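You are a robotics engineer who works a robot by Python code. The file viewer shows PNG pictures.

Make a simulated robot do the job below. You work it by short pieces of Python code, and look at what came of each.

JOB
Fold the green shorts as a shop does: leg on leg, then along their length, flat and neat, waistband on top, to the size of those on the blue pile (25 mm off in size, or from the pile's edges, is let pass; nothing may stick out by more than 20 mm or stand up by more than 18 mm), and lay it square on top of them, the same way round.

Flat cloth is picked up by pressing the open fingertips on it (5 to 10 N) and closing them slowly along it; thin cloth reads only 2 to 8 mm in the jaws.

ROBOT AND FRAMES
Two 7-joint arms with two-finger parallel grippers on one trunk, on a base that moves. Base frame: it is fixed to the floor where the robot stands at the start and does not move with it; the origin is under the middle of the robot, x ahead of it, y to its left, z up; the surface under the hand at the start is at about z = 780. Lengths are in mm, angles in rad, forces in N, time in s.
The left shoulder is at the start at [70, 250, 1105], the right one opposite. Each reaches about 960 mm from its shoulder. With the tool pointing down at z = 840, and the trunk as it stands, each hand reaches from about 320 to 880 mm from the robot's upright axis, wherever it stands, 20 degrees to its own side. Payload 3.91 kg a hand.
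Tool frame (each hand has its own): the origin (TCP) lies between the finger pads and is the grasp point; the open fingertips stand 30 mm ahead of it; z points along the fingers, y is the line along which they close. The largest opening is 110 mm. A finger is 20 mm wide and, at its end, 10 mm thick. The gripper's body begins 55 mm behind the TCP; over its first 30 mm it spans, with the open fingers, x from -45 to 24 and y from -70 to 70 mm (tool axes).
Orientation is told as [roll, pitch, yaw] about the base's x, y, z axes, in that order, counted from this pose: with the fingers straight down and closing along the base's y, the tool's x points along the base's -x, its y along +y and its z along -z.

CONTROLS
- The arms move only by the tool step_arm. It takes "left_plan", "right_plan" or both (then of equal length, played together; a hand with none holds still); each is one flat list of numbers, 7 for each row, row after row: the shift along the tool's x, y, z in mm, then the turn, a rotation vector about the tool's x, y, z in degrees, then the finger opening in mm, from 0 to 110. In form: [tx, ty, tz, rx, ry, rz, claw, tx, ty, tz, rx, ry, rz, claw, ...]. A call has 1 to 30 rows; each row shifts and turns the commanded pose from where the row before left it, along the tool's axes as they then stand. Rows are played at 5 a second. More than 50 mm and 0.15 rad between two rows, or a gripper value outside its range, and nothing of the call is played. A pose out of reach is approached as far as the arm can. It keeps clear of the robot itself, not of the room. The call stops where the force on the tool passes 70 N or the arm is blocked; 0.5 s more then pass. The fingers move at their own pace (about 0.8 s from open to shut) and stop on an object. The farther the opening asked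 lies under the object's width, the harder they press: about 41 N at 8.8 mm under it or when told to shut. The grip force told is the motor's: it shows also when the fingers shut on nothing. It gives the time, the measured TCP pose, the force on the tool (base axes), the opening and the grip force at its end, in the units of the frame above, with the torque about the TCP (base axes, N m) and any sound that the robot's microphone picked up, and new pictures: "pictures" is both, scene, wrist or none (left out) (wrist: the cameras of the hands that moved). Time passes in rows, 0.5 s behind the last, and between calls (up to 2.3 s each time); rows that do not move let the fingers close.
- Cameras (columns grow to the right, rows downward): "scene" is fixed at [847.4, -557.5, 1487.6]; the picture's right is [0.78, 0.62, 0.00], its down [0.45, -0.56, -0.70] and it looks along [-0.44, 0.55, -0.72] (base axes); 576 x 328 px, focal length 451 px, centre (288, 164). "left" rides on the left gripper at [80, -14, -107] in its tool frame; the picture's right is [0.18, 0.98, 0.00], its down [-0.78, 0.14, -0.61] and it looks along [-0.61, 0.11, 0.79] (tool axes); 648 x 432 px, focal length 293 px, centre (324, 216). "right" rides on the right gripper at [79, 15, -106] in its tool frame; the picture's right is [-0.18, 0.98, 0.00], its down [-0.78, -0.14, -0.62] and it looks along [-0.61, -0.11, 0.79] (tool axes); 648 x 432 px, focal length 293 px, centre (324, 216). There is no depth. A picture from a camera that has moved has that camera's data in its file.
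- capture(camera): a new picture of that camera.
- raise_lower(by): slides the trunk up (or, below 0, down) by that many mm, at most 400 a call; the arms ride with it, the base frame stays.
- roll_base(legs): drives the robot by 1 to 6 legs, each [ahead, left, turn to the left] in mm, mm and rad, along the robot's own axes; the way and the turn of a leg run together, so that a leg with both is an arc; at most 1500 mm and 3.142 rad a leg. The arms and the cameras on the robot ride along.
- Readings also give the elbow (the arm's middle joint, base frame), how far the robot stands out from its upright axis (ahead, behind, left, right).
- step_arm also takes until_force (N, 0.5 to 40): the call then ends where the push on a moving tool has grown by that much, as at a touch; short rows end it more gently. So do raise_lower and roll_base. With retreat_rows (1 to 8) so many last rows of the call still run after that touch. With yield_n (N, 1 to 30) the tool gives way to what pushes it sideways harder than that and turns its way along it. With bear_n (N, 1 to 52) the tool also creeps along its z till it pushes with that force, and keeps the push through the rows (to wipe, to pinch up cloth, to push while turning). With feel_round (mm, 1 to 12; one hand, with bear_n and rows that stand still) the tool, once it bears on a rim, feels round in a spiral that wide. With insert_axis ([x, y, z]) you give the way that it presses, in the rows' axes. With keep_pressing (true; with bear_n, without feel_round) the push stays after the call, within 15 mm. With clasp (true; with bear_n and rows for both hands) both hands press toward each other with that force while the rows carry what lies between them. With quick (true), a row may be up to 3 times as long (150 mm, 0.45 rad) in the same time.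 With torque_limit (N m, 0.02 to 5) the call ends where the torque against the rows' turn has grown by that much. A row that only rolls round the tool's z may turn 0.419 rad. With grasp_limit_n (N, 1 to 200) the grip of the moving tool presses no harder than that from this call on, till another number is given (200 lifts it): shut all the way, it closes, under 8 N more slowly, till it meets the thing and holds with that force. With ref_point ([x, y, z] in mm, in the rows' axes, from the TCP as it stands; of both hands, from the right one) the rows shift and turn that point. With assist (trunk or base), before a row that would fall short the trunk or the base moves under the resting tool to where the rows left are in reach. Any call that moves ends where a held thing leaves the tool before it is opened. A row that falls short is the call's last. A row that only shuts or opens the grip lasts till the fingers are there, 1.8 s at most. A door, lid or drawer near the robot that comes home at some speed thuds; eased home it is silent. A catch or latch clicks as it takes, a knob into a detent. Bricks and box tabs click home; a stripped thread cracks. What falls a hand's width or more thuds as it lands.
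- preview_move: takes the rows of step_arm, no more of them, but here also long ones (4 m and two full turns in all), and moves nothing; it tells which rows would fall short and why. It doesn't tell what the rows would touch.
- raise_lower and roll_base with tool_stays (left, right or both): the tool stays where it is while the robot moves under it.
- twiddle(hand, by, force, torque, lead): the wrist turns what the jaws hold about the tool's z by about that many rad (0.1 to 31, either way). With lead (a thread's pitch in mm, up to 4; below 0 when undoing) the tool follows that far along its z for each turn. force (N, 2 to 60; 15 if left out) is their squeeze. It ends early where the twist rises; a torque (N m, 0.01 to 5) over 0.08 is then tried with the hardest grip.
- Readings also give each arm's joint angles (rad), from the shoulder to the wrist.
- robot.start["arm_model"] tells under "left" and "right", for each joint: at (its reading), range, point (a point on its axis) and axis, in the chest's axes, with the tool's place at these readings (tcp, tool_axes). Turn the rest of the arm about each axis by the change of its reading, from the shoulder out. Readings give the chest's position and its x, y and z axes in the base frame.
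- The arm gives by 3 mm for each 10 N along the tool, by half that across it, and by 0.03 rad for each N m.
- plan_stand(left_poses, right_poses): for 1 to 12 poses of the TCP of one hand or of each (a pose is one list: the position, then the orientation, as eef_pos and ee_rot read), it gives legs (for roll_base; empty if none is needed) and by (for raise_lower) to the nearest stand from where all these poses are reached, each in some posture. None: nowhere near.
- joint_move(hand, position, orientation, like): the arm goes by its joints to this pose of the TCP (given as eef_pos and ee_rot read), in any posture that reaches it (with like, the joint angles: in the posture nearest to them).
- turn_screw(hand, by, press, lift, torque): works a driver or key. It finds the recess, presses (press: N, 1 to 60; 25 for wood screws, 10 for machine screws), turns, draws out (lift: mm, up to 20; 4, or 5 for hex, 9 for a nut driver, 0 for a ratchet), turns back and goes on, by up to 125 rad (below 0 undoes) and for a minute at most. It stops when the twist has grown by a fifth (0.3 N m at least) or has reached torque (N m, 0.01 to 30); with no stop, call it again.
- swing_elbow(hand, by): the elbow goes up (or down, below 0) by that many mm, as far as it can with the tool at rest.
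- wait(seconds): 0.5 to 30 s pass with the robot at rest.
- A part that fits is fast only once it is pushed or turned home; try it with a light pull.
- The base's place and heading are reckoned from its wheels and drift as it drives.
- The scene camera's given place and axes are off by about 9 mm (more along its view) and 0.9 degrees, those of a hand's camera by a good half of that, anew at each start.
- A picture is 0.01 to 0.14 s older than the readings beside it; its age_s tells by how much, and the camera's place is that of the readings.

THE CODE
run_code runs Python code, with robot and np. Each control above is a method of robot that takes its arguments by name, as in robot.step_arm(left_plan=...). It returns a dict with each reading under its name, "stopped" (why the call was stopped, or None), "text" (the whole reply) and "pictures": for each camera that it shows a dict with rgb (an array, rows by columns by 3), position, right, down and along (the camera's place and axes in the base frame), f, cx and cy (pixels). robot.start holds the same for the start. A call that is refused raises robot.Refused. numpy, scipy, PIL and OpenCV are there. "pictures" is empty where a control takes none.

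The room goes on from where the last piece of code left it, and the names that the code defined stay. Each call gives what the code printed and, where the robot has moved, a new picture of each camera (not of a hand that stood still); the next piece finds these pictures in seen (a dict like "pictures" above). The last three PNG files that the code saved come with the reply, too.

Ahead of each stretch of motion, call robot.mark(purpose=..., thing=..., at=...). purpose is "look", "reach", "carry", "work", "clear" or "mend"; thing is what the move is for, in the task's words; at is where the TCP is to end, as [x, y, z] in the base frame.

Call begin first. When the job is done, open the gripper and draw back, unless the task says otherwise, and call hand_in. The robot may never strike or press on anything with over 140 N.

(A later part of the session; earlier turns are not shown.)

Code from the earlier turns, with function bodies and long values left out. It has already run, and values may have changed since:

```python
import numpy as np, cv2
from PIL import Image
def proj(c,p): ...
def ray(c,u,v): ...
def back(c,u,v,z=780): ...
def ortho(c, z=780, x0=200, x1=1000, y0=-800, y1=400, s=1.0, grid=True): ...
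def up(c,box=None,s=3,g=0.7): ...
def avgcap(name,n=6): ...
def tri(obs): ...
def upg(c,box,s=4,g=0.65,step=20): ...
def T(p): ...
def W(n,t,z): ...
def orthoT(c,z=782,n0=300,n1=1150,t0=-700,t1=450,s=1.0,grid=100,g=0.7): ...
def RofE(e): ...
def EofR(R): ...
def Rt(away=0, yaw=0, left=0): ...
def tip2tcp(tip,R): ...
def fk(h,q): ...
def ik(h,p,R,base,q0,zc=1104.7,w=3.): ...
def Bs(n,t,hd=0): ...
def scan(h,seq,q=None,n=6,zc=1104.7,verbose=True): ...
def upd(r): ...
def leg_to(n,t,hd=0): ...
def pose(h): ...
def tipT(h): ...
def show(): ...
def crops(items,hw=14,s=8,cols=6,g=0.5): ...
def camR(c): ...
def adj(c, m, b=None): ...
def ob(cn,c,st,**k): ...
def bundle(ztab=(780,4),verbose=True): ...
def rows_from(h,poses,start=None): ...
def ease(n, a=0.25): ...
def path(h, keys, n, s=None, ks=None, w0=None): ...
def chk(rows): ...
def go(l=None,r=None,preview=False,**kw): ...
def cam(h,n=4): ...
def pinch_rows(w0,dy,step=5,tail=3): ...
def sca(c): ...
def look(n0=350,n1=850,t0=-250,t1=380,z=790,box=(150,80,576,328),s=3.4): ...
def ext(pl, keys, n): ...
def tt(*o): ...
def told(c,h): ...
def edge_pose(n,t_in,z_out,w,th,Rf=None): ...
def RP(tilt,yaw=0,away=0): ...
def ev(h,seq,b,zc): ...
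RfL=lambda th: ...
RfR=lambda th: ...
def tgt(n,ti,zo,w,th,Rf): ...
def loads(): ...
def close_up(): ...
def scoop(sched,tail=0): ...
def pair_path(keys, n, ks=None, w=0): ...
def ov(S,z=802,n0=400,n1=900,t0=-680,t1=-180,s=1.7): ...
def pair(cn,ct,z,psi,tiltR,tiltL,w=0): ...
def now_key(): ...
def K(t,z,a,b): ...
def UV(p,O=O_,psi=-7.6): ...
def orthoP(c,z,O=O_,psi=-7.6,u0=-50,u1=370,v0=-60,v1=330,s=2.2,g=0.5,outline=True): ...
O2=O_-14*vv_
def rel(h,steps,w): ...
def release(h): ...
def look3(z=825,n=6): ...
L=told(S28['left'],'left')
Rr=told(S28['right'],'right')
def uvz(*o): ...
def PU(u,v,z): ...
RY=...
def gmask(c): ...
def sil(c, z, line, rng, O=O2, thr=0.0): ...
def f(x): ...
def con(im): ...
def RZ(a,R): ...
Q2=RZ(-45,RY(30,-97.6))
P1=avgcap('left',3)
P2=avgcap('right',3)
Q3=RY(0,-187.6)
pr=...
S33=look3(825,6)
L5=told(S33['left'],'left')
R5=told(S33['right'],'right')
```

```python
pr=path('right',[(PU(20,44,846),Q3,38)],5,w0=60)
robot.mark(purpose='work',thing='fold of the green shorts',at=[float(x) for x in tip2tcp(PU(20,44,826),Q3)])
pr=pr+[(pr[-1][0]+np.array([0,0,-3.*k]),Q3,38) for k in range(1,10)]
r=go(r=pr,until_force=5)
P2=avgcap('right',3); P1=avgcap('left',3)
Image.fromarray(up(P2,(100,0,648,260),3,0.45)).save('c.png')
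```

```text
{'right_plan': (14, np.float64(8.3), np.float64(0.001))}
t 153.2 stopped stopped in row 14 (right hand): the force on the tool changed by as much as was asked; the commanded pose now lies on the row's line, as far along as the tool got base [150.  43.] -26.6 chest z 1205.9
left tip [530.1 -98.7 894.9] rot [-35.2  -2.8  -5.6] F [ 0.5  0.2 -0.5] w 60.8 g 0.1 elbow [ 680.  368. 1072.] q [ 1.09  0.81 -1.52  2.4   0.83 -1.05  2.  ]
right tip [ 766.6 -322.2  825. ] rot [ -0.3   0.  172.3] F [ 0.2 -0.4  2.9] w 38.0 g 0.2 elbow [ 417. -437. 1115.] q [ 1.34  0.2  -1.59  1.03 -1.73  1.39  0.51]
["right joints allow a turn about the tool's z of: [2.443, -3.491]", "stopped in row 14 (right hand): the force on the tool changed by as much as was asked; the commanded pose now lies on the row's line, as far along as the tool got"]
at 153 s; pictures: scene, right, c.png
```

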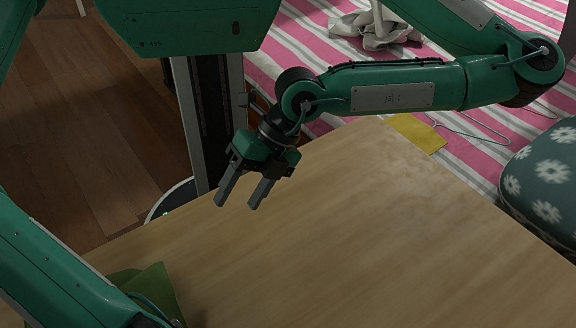

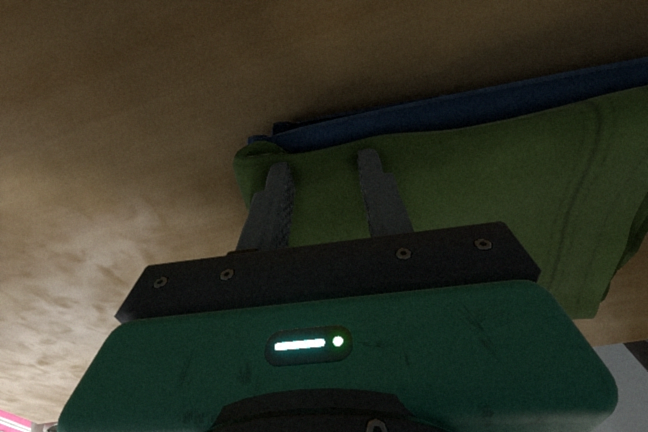

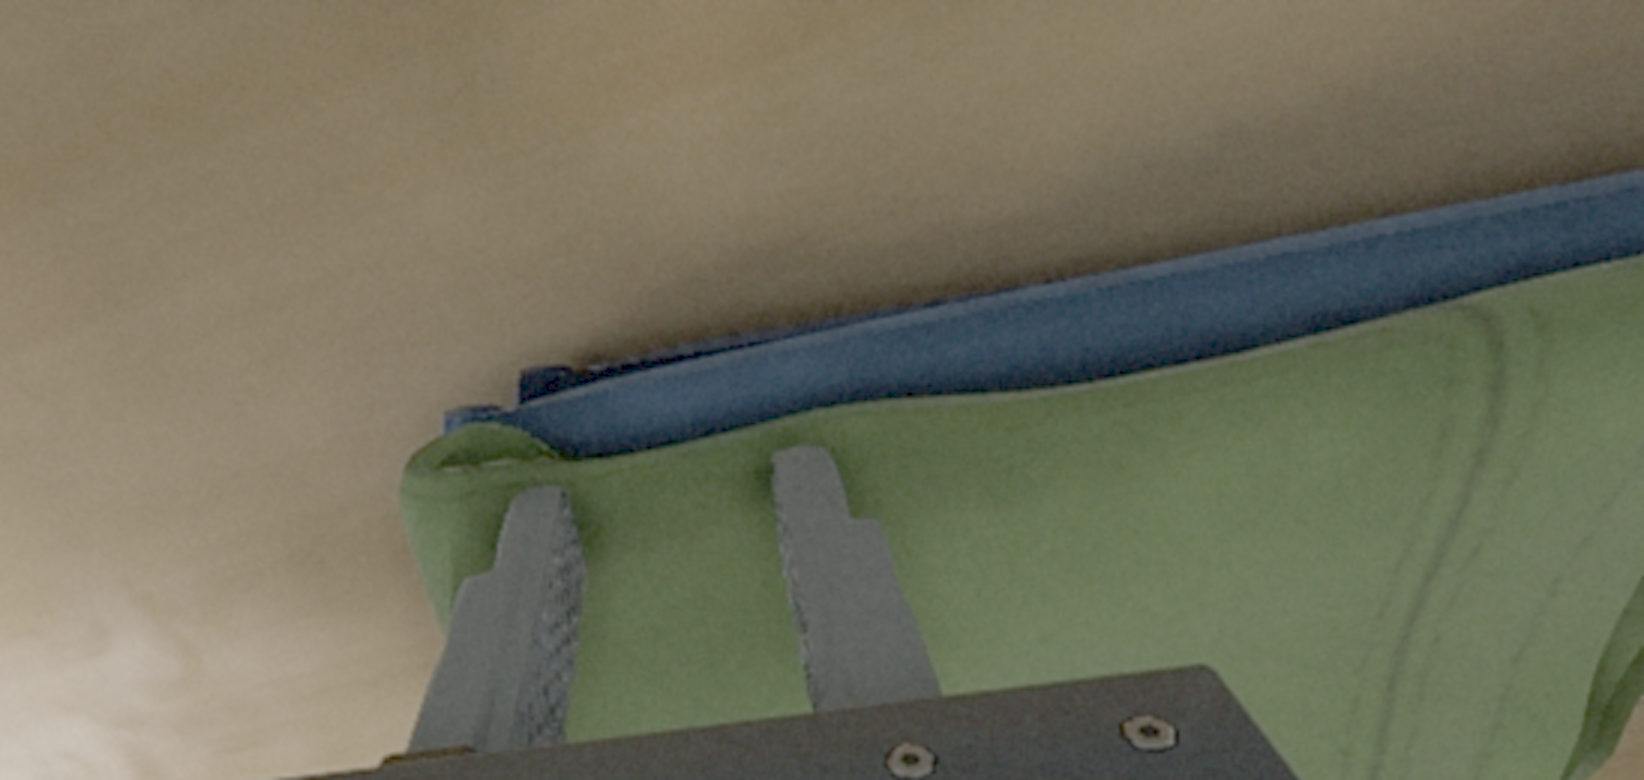

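```python
pr=path('right',[(PU(20,44,842),Q3,38),(PU(20,48,880),Q3,60)],6,w0=38)
robot.mark(purpose='clear',thing='green shorts',at=[float(x) for x in pr[-1][0]])
r=go(r=pr)
S34=look3(825,6)
L6=told(S34['left'],'left'); R6=told(S34['right'],'right')
Image.fromarray(np.vstack([upg(c,(230,20,648,200),4,0.4,20) for c in (R5,R6)])).save('b.png')
Image.fromarray(np.hstack([upg(c,(70,0,290,260),4,0.5,20) for c in (L5,L6)])).save('c.png')
```

```text
{'right_plan': (6, np.float64(11.1), np.float64(0.003))}
t 154.9 stopped None base [150.  43.] -26.6 chest z 1205.9
left tip [530.3 -98.7 894.9] rot [-35.1  -2.8  -5.6] F [ 0.4  0.3 -0.7] w 60.8 g 0.1 elbow [ 680.  368. 1073.] q [ 1.09  0.81 -1.52  2.4   0.83 -1.05  2.  ]
right tip [ 765.1 -327.8  878.8] rot [  0.    0.2 172.7] F [ 0.1 -0.2 -0.3] w 60.0 g 0.0 elbow [ 413. -450. 1143.] q [ 1.41  0.24 -1.57  1.1  -1.7   1.46  0.52]
["right joints allow a turn about the tool's z of: [2.443, -3.491]"]
at 155 s; pictures: scene, right, a.png, b.png, c.png
```

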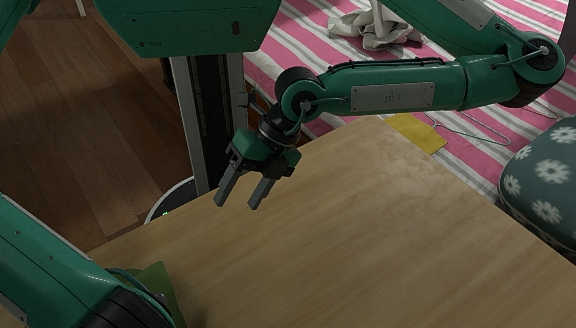

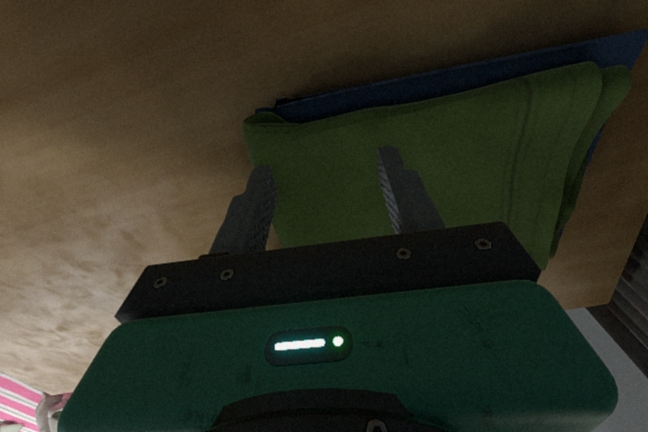

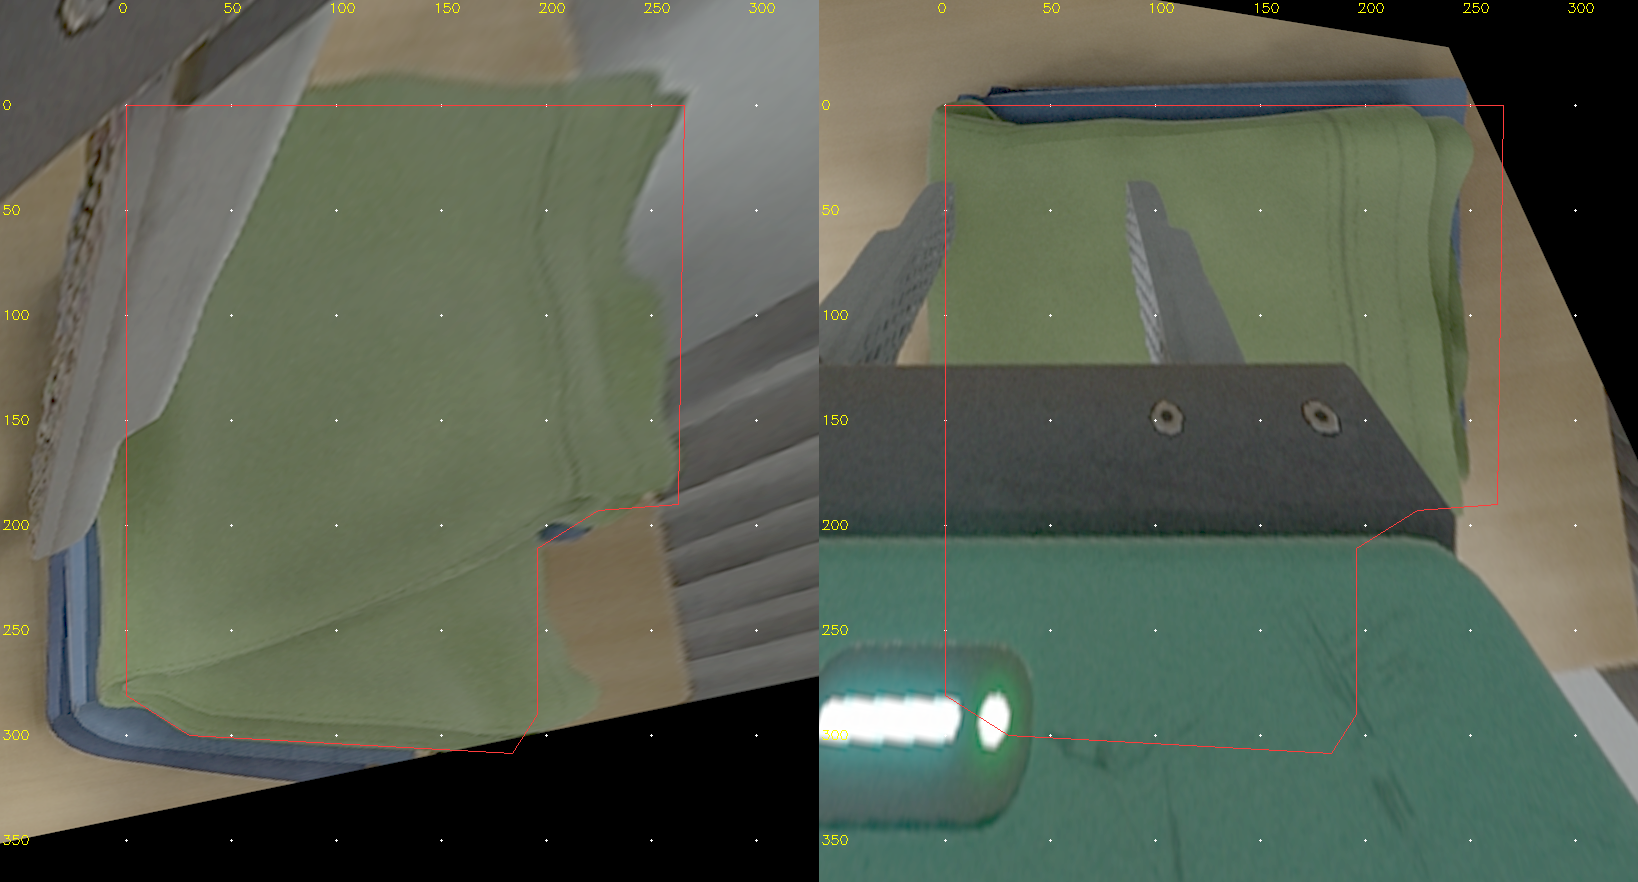

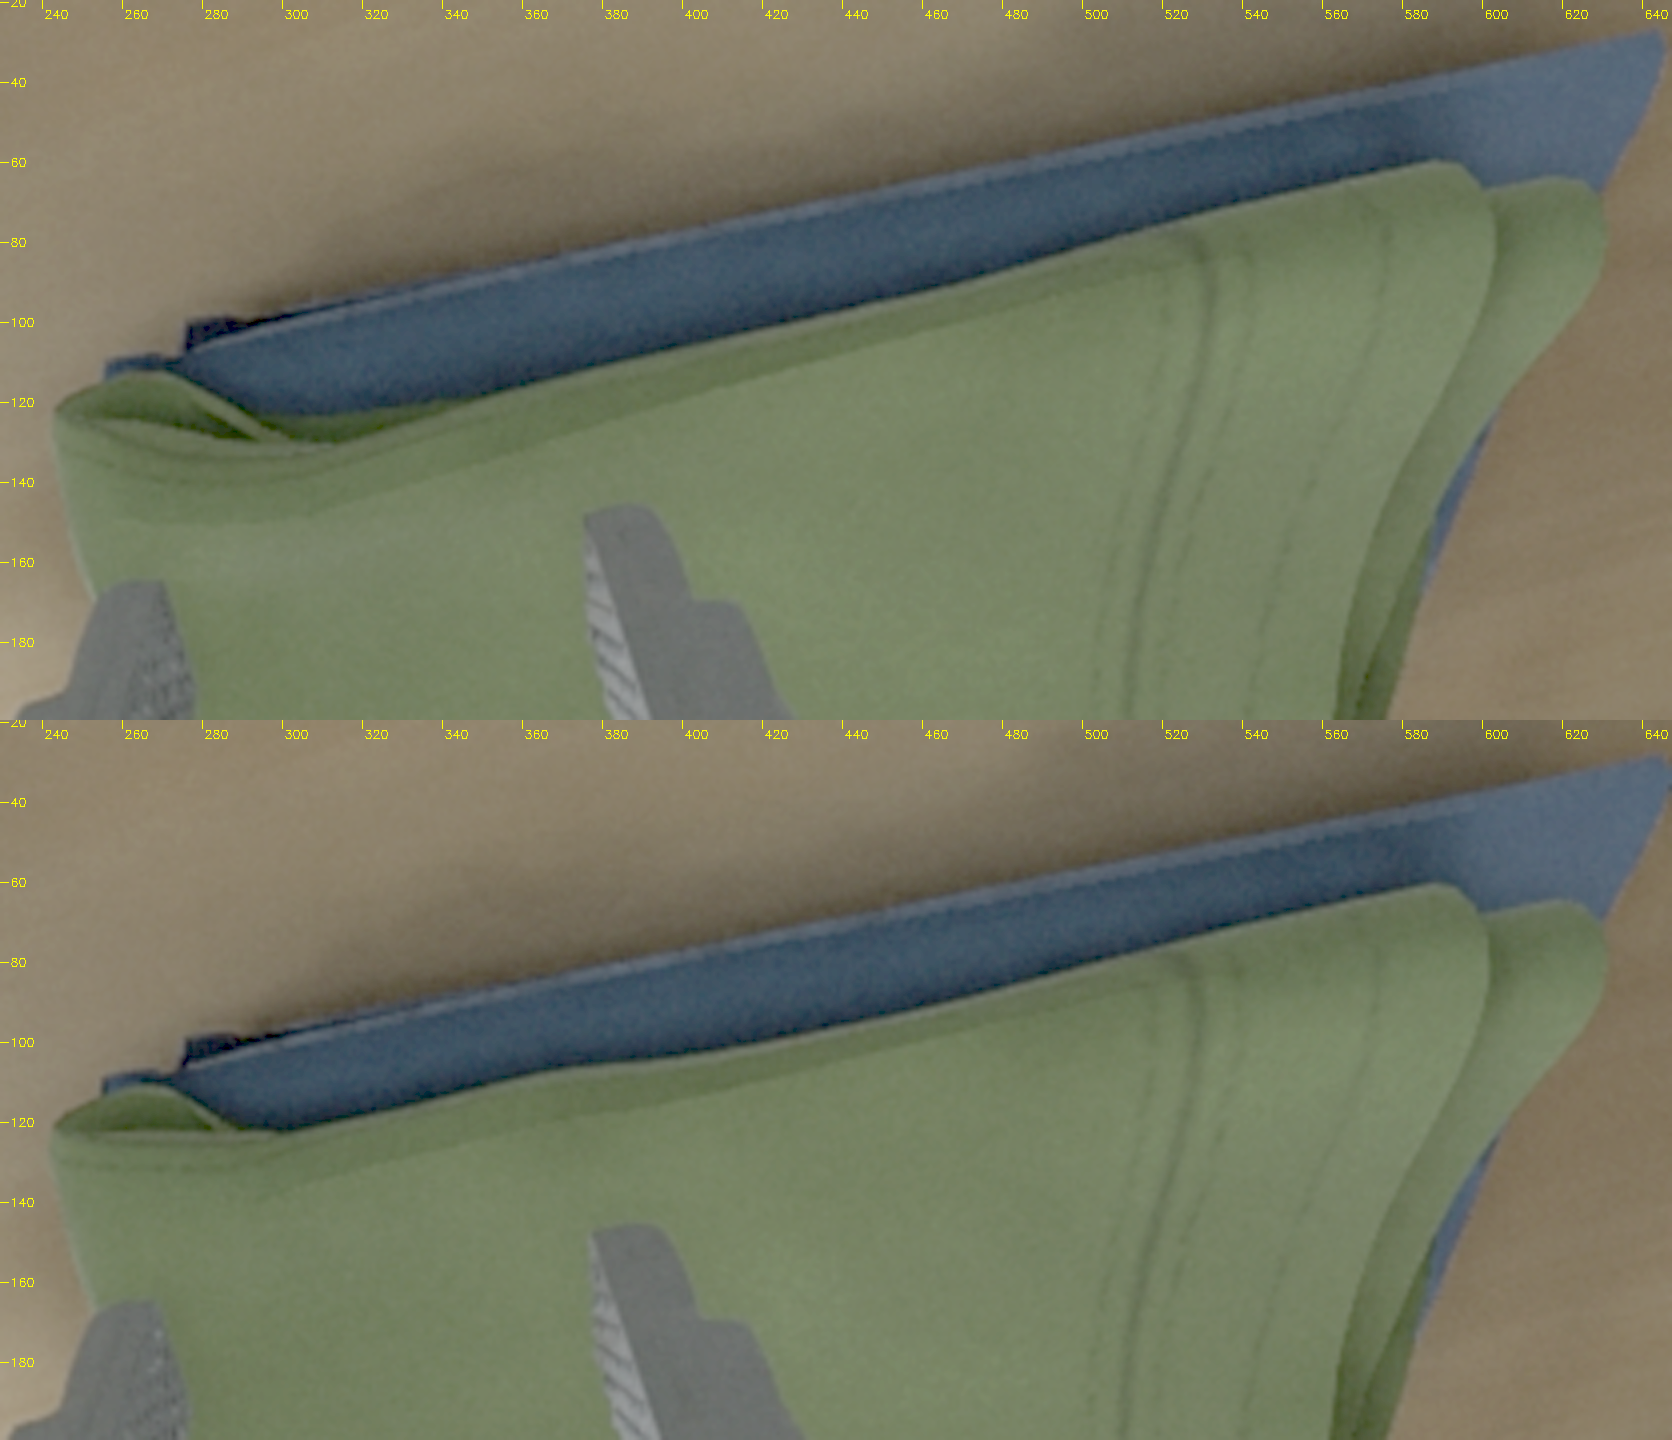

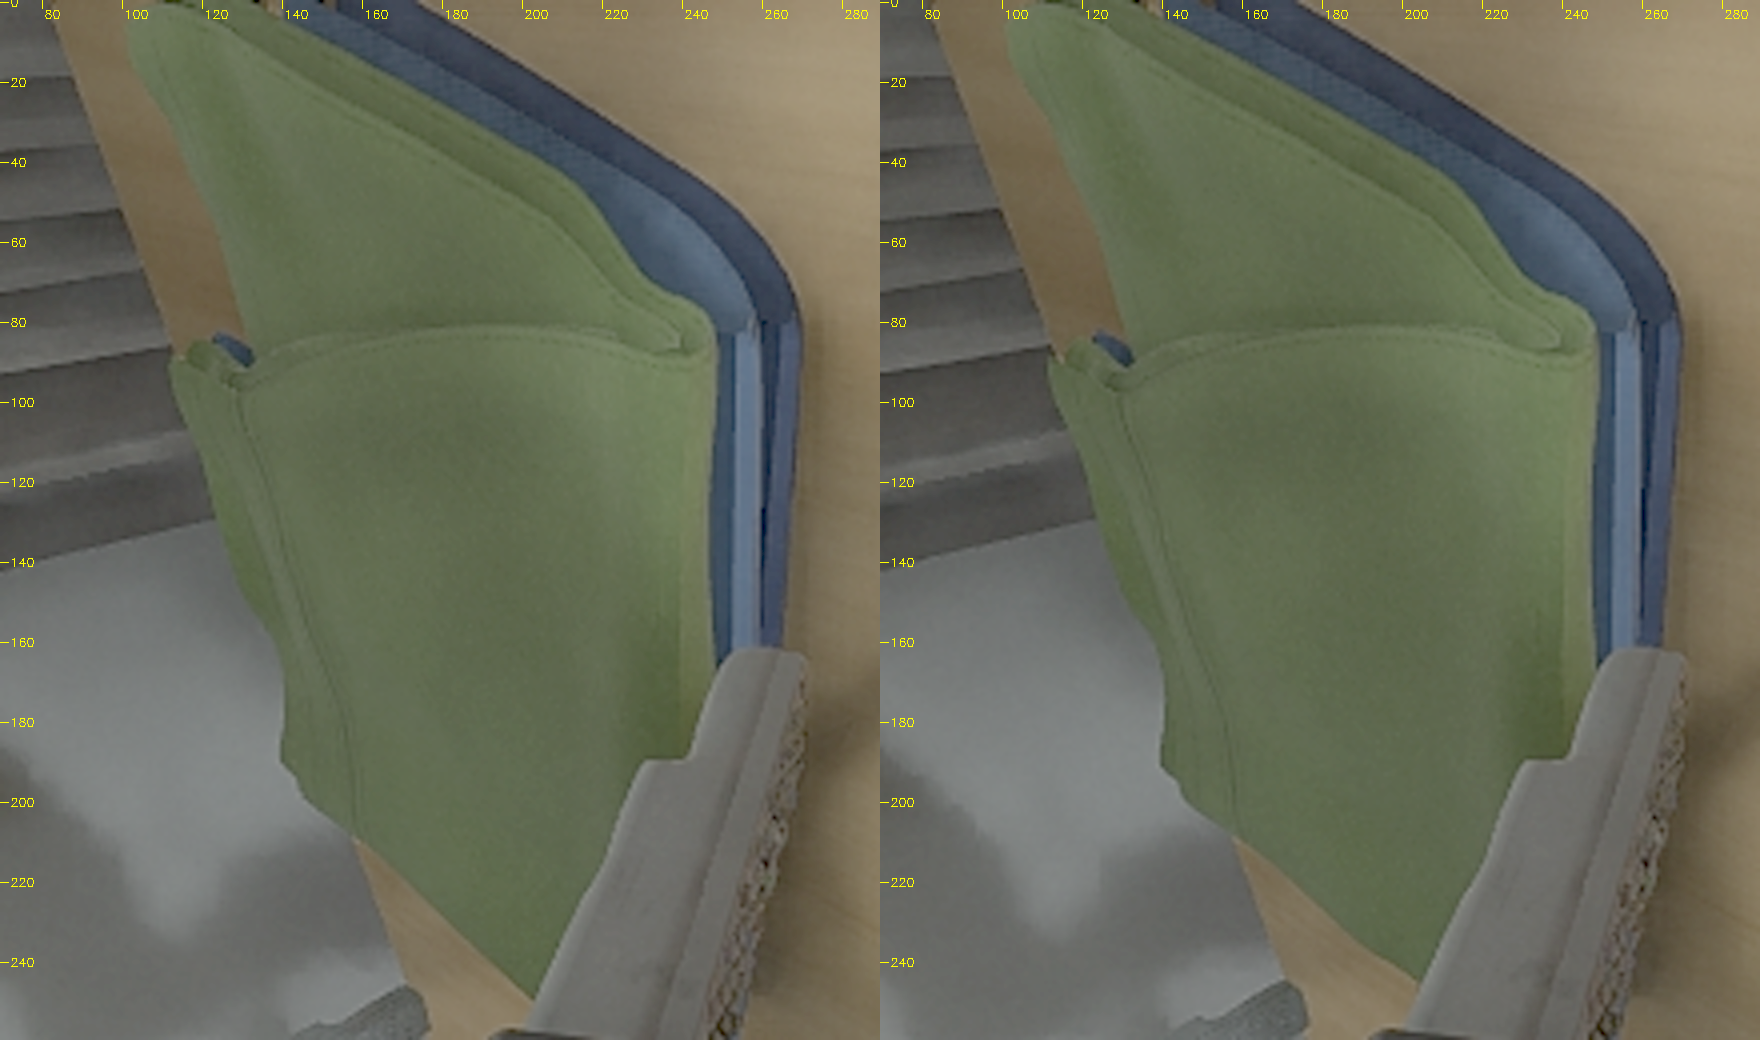

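```python
Q4=RY(0,-97.6)
pr=path('right',[(PU(95,24,876),RY(0,-125),76),(PU(138,15,848),Q4,80)],15,w0=60,ks=[0,0.68,1])
go(r=pr,preview=True)
robot.mark(purpose='work',thing='fold of the green shorts',at=[float(x) for x in tip2tcp(PU(138,15,826),Q4)])
r=go(r=pr)
if r['stopped'] is None:
    r=go(r=rel('right',[(0,0,-3.5)]*8,80),until_force=5)
    P1=avgcap('left',3)
    pr=path('right',[(PU(138,15,850),Q4,80),(PU(142,-15,975),Q4,80)],9,w0=80)
    robot.mark(purpose='clear',thing='green shorts',at=[float(x) for x in pr[-1][0]])
    r=go(r=pr)
S35=look3(825,8)
L7=told(S35['left'],'left'); R7=told(S35['right'],'right')
Image.fromarray(np.hstack([upg(c,(70,0,290,260),3,0.5,20) for c in (L6,P1,L7)])).save('c.png')
```

```text
{'right_plan': (15, np.float64(13.6), np.float64(0.13))}
every row is in reach
{'right_plan': (15, np.float64(13.6), np.float64(0.13))}
t 158.3 stopped None base [150.  43.] -26.6 chest z 1205.9
left tip [530.1 -99.  894.9] rot [-35.1  -2.8  -5.6] F [ 0.4  0.4 -0.8] w 60.8 g 0.1 elbow [ 680.  368. 1073.] q [ 1.09  0.81 -1.52  2.4   0.83 -1.05  2.  ]
right tip [ 653.4 -278.5  848.3] rot [ -0.1  -0.2 -97.6] F [ 1.1 -0.1 -0.6] w 79.6 g 0.1 elbow [ 363. -502. 1136.] q [ 1.39  0.41 -1.67  1.58 -1.75  1.4  -0.72]
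["right joints allow a turn about the tool's z of: [4.014, -2.269]"]
{'right_plan': (8, np.float64(3.5), np.float64(0.0))}
t 160.7 stopped stopped in row 8 (right hand): the force on the tool changed by as much as was asked; the commanded pose now lies on the row's line, as far along as the tool got base [150.  43.] -26.6 chest z 1205.7
left tip [530.  -98.8 894.9] rot [-35.1  -2.8  -5.6] F [ 0.   0.2 -0.6] w 60.8 g 0.0 elbow [ 680.  369. 1072.] q [ 1.09  0.81 -1.52  2.4   0.83 -1.05  1.99]
right tip [ 653.2 -278.3  826. ] rot [ -0.2  -0.1 -97.6] F [-1.   0.9  2.9] w 79.2 g 0.0 elbow [ 363. -499. 1125.] q [ 1.36  0.41 -1.68  1.56 -1.77  1.38 -0.72]
["right joints allow a turn about the tool's z of: [3.84, -2.269]", "stopped in row 8 (right hand): the force on the tool changed by as much as was asked; the commanded pose now lies on the row's line, as far along as the tool got"]
{'right_plan': (9, np.float64(21.1), np.float64(0.002))}
t 162.9 stopped None base [150.  43.] -26.6 chest z 1205.7
left tip [530.2 -98.9 894.9] rot [-35.1  -2.8  -5.6] F [ 0.3  0.3 -0.9] w 60.8 g 0.1 elbow [ 680.  368. 1073.] q [ 1.09  0.81 -1.52  2.4   0.83 -1.05  2.  ]
right tip [ 653.2 -248.9  973.4] rot [  0.   -0.2 -97.6] F [-0.2  0.  -0.1] w 79.6 g 0.1 elbow [ 377. -498. 1196.] q [ 1.54  0.39 -1.56  1.66 -1.6   1.57 -0.64]
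["right joints allow a turn about the tool's z of: [3.665, -2.269]"]
at 163 s; pictures: scene, right, b.png, a.png, c.png
```

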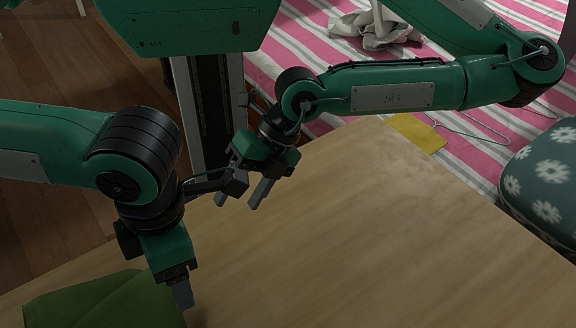

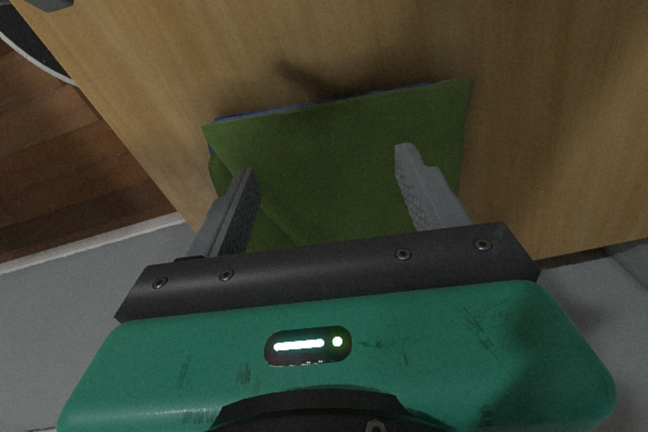

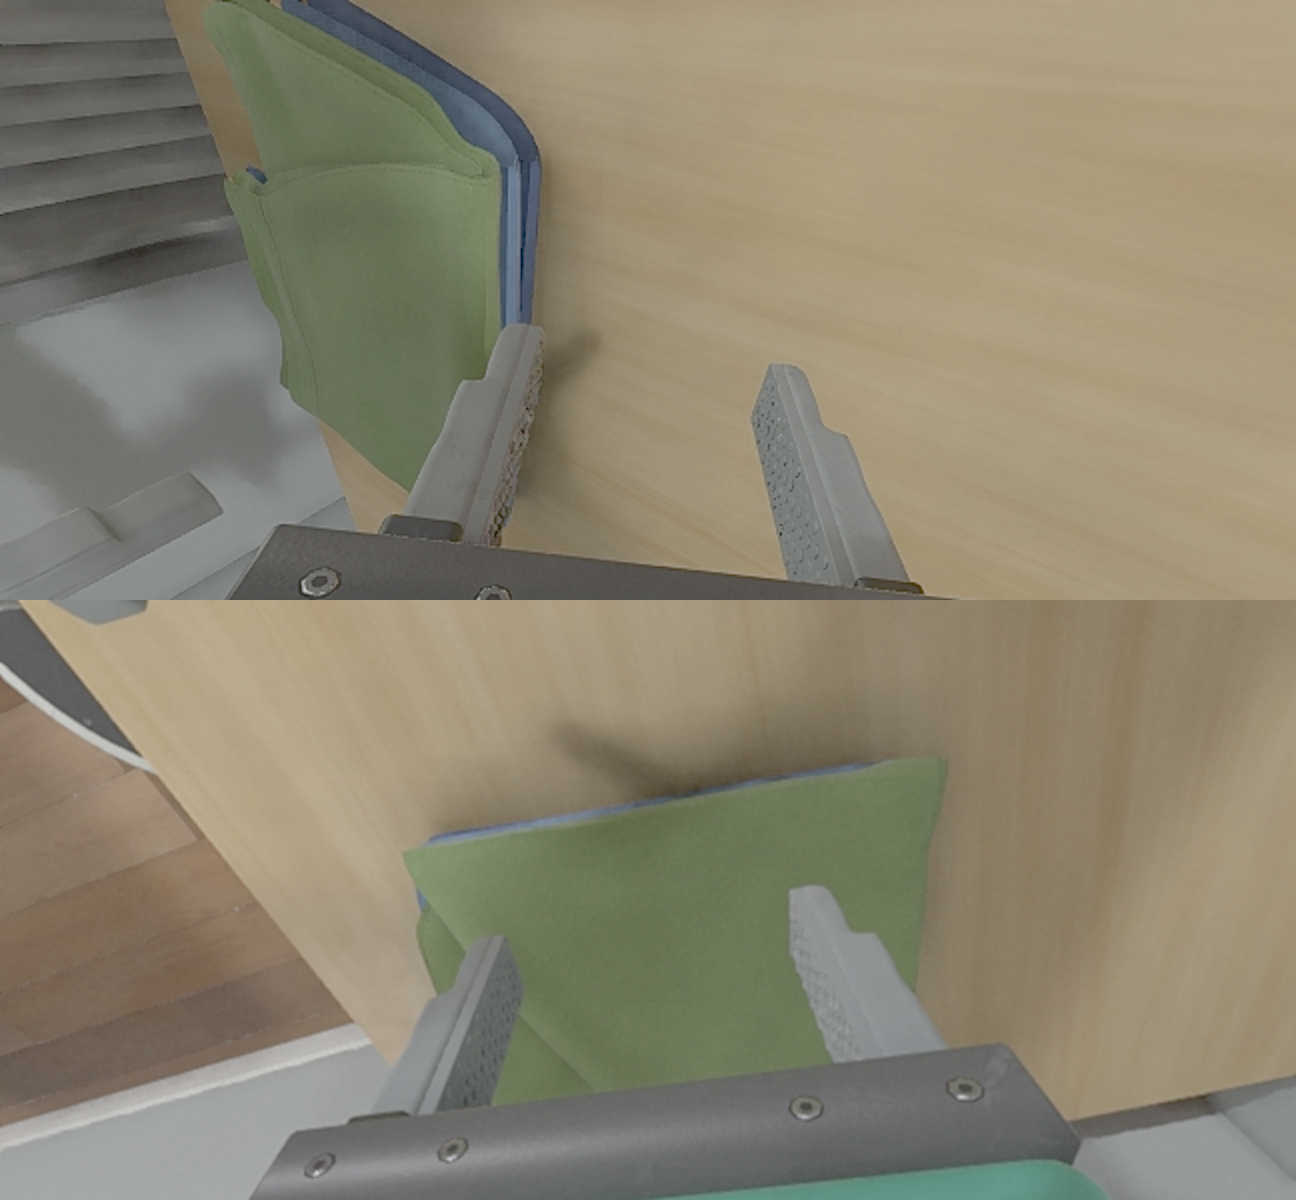

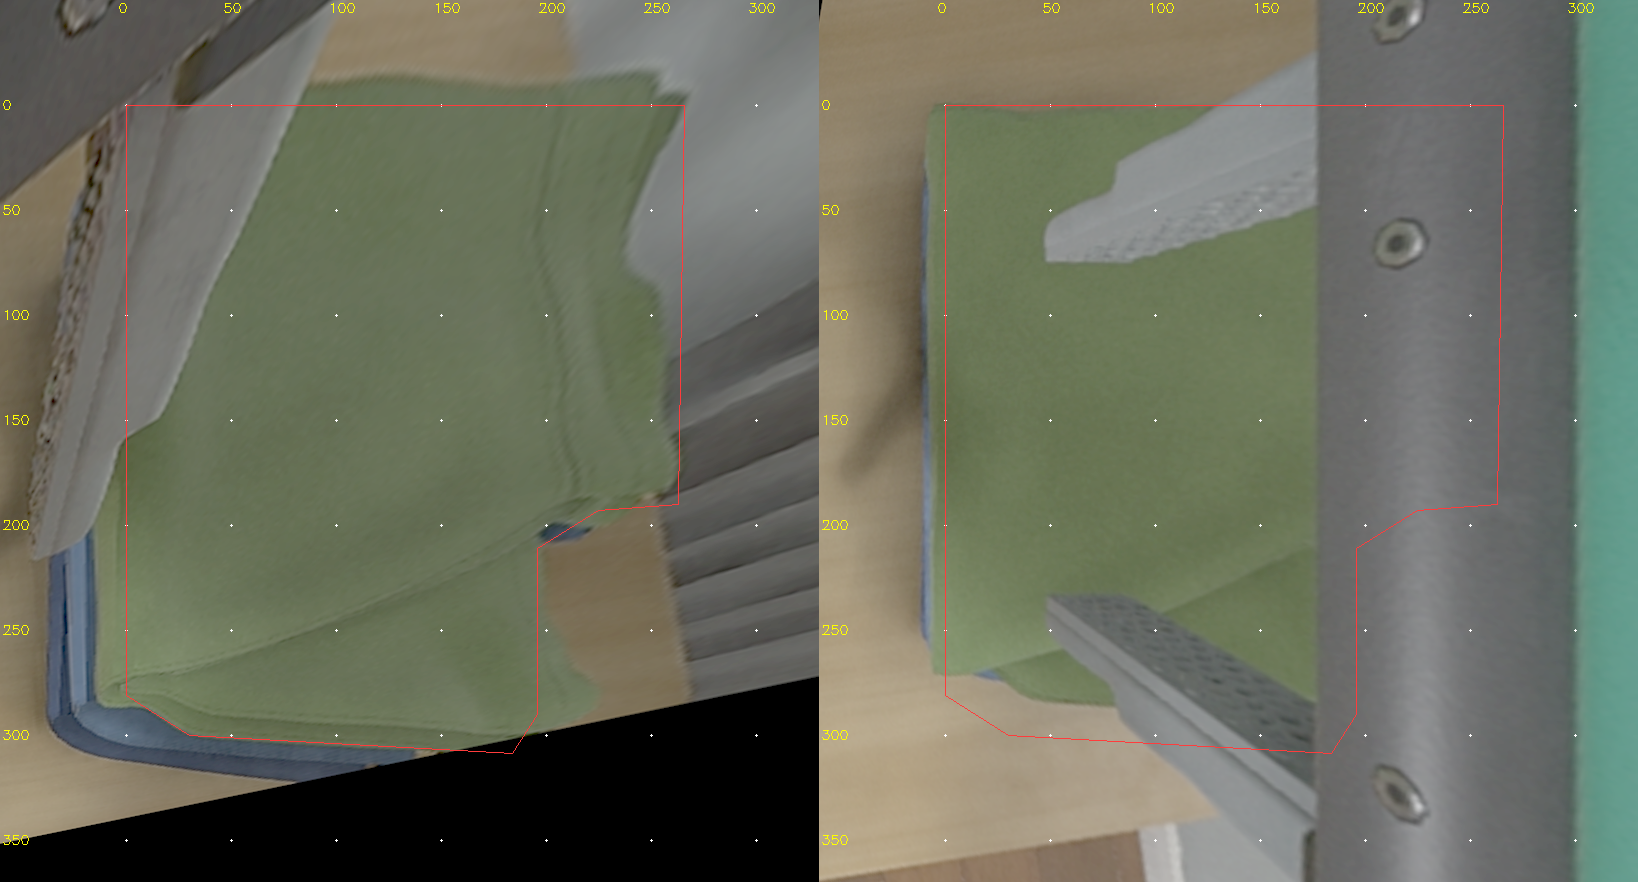

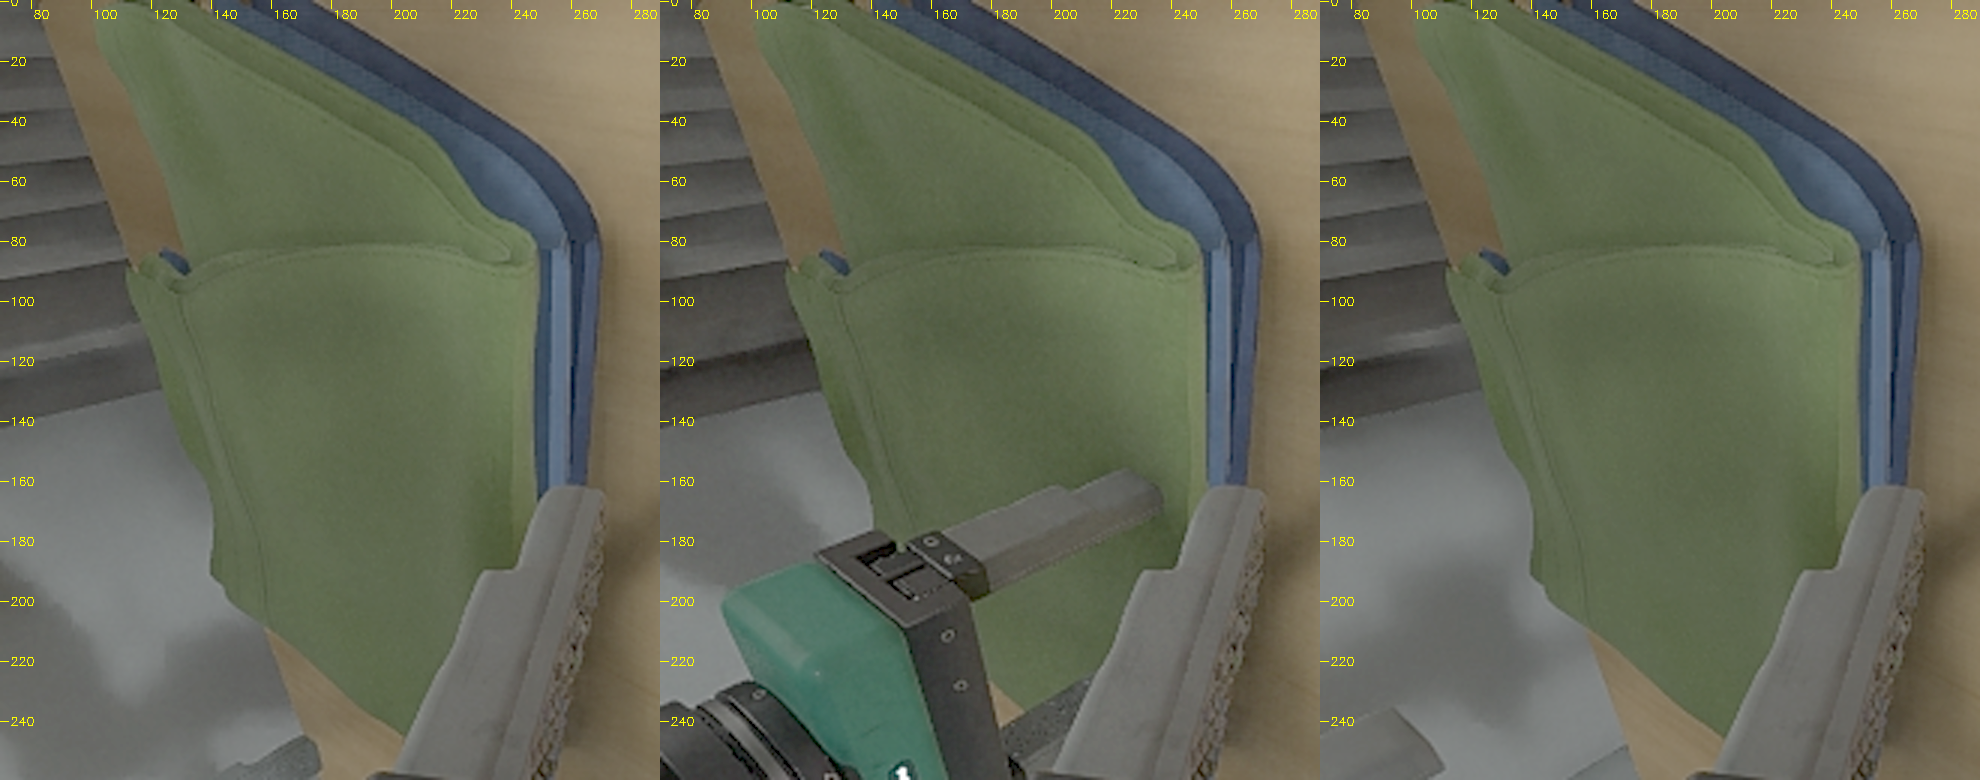

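Request:
hand_in()

```text
Handed in.
```

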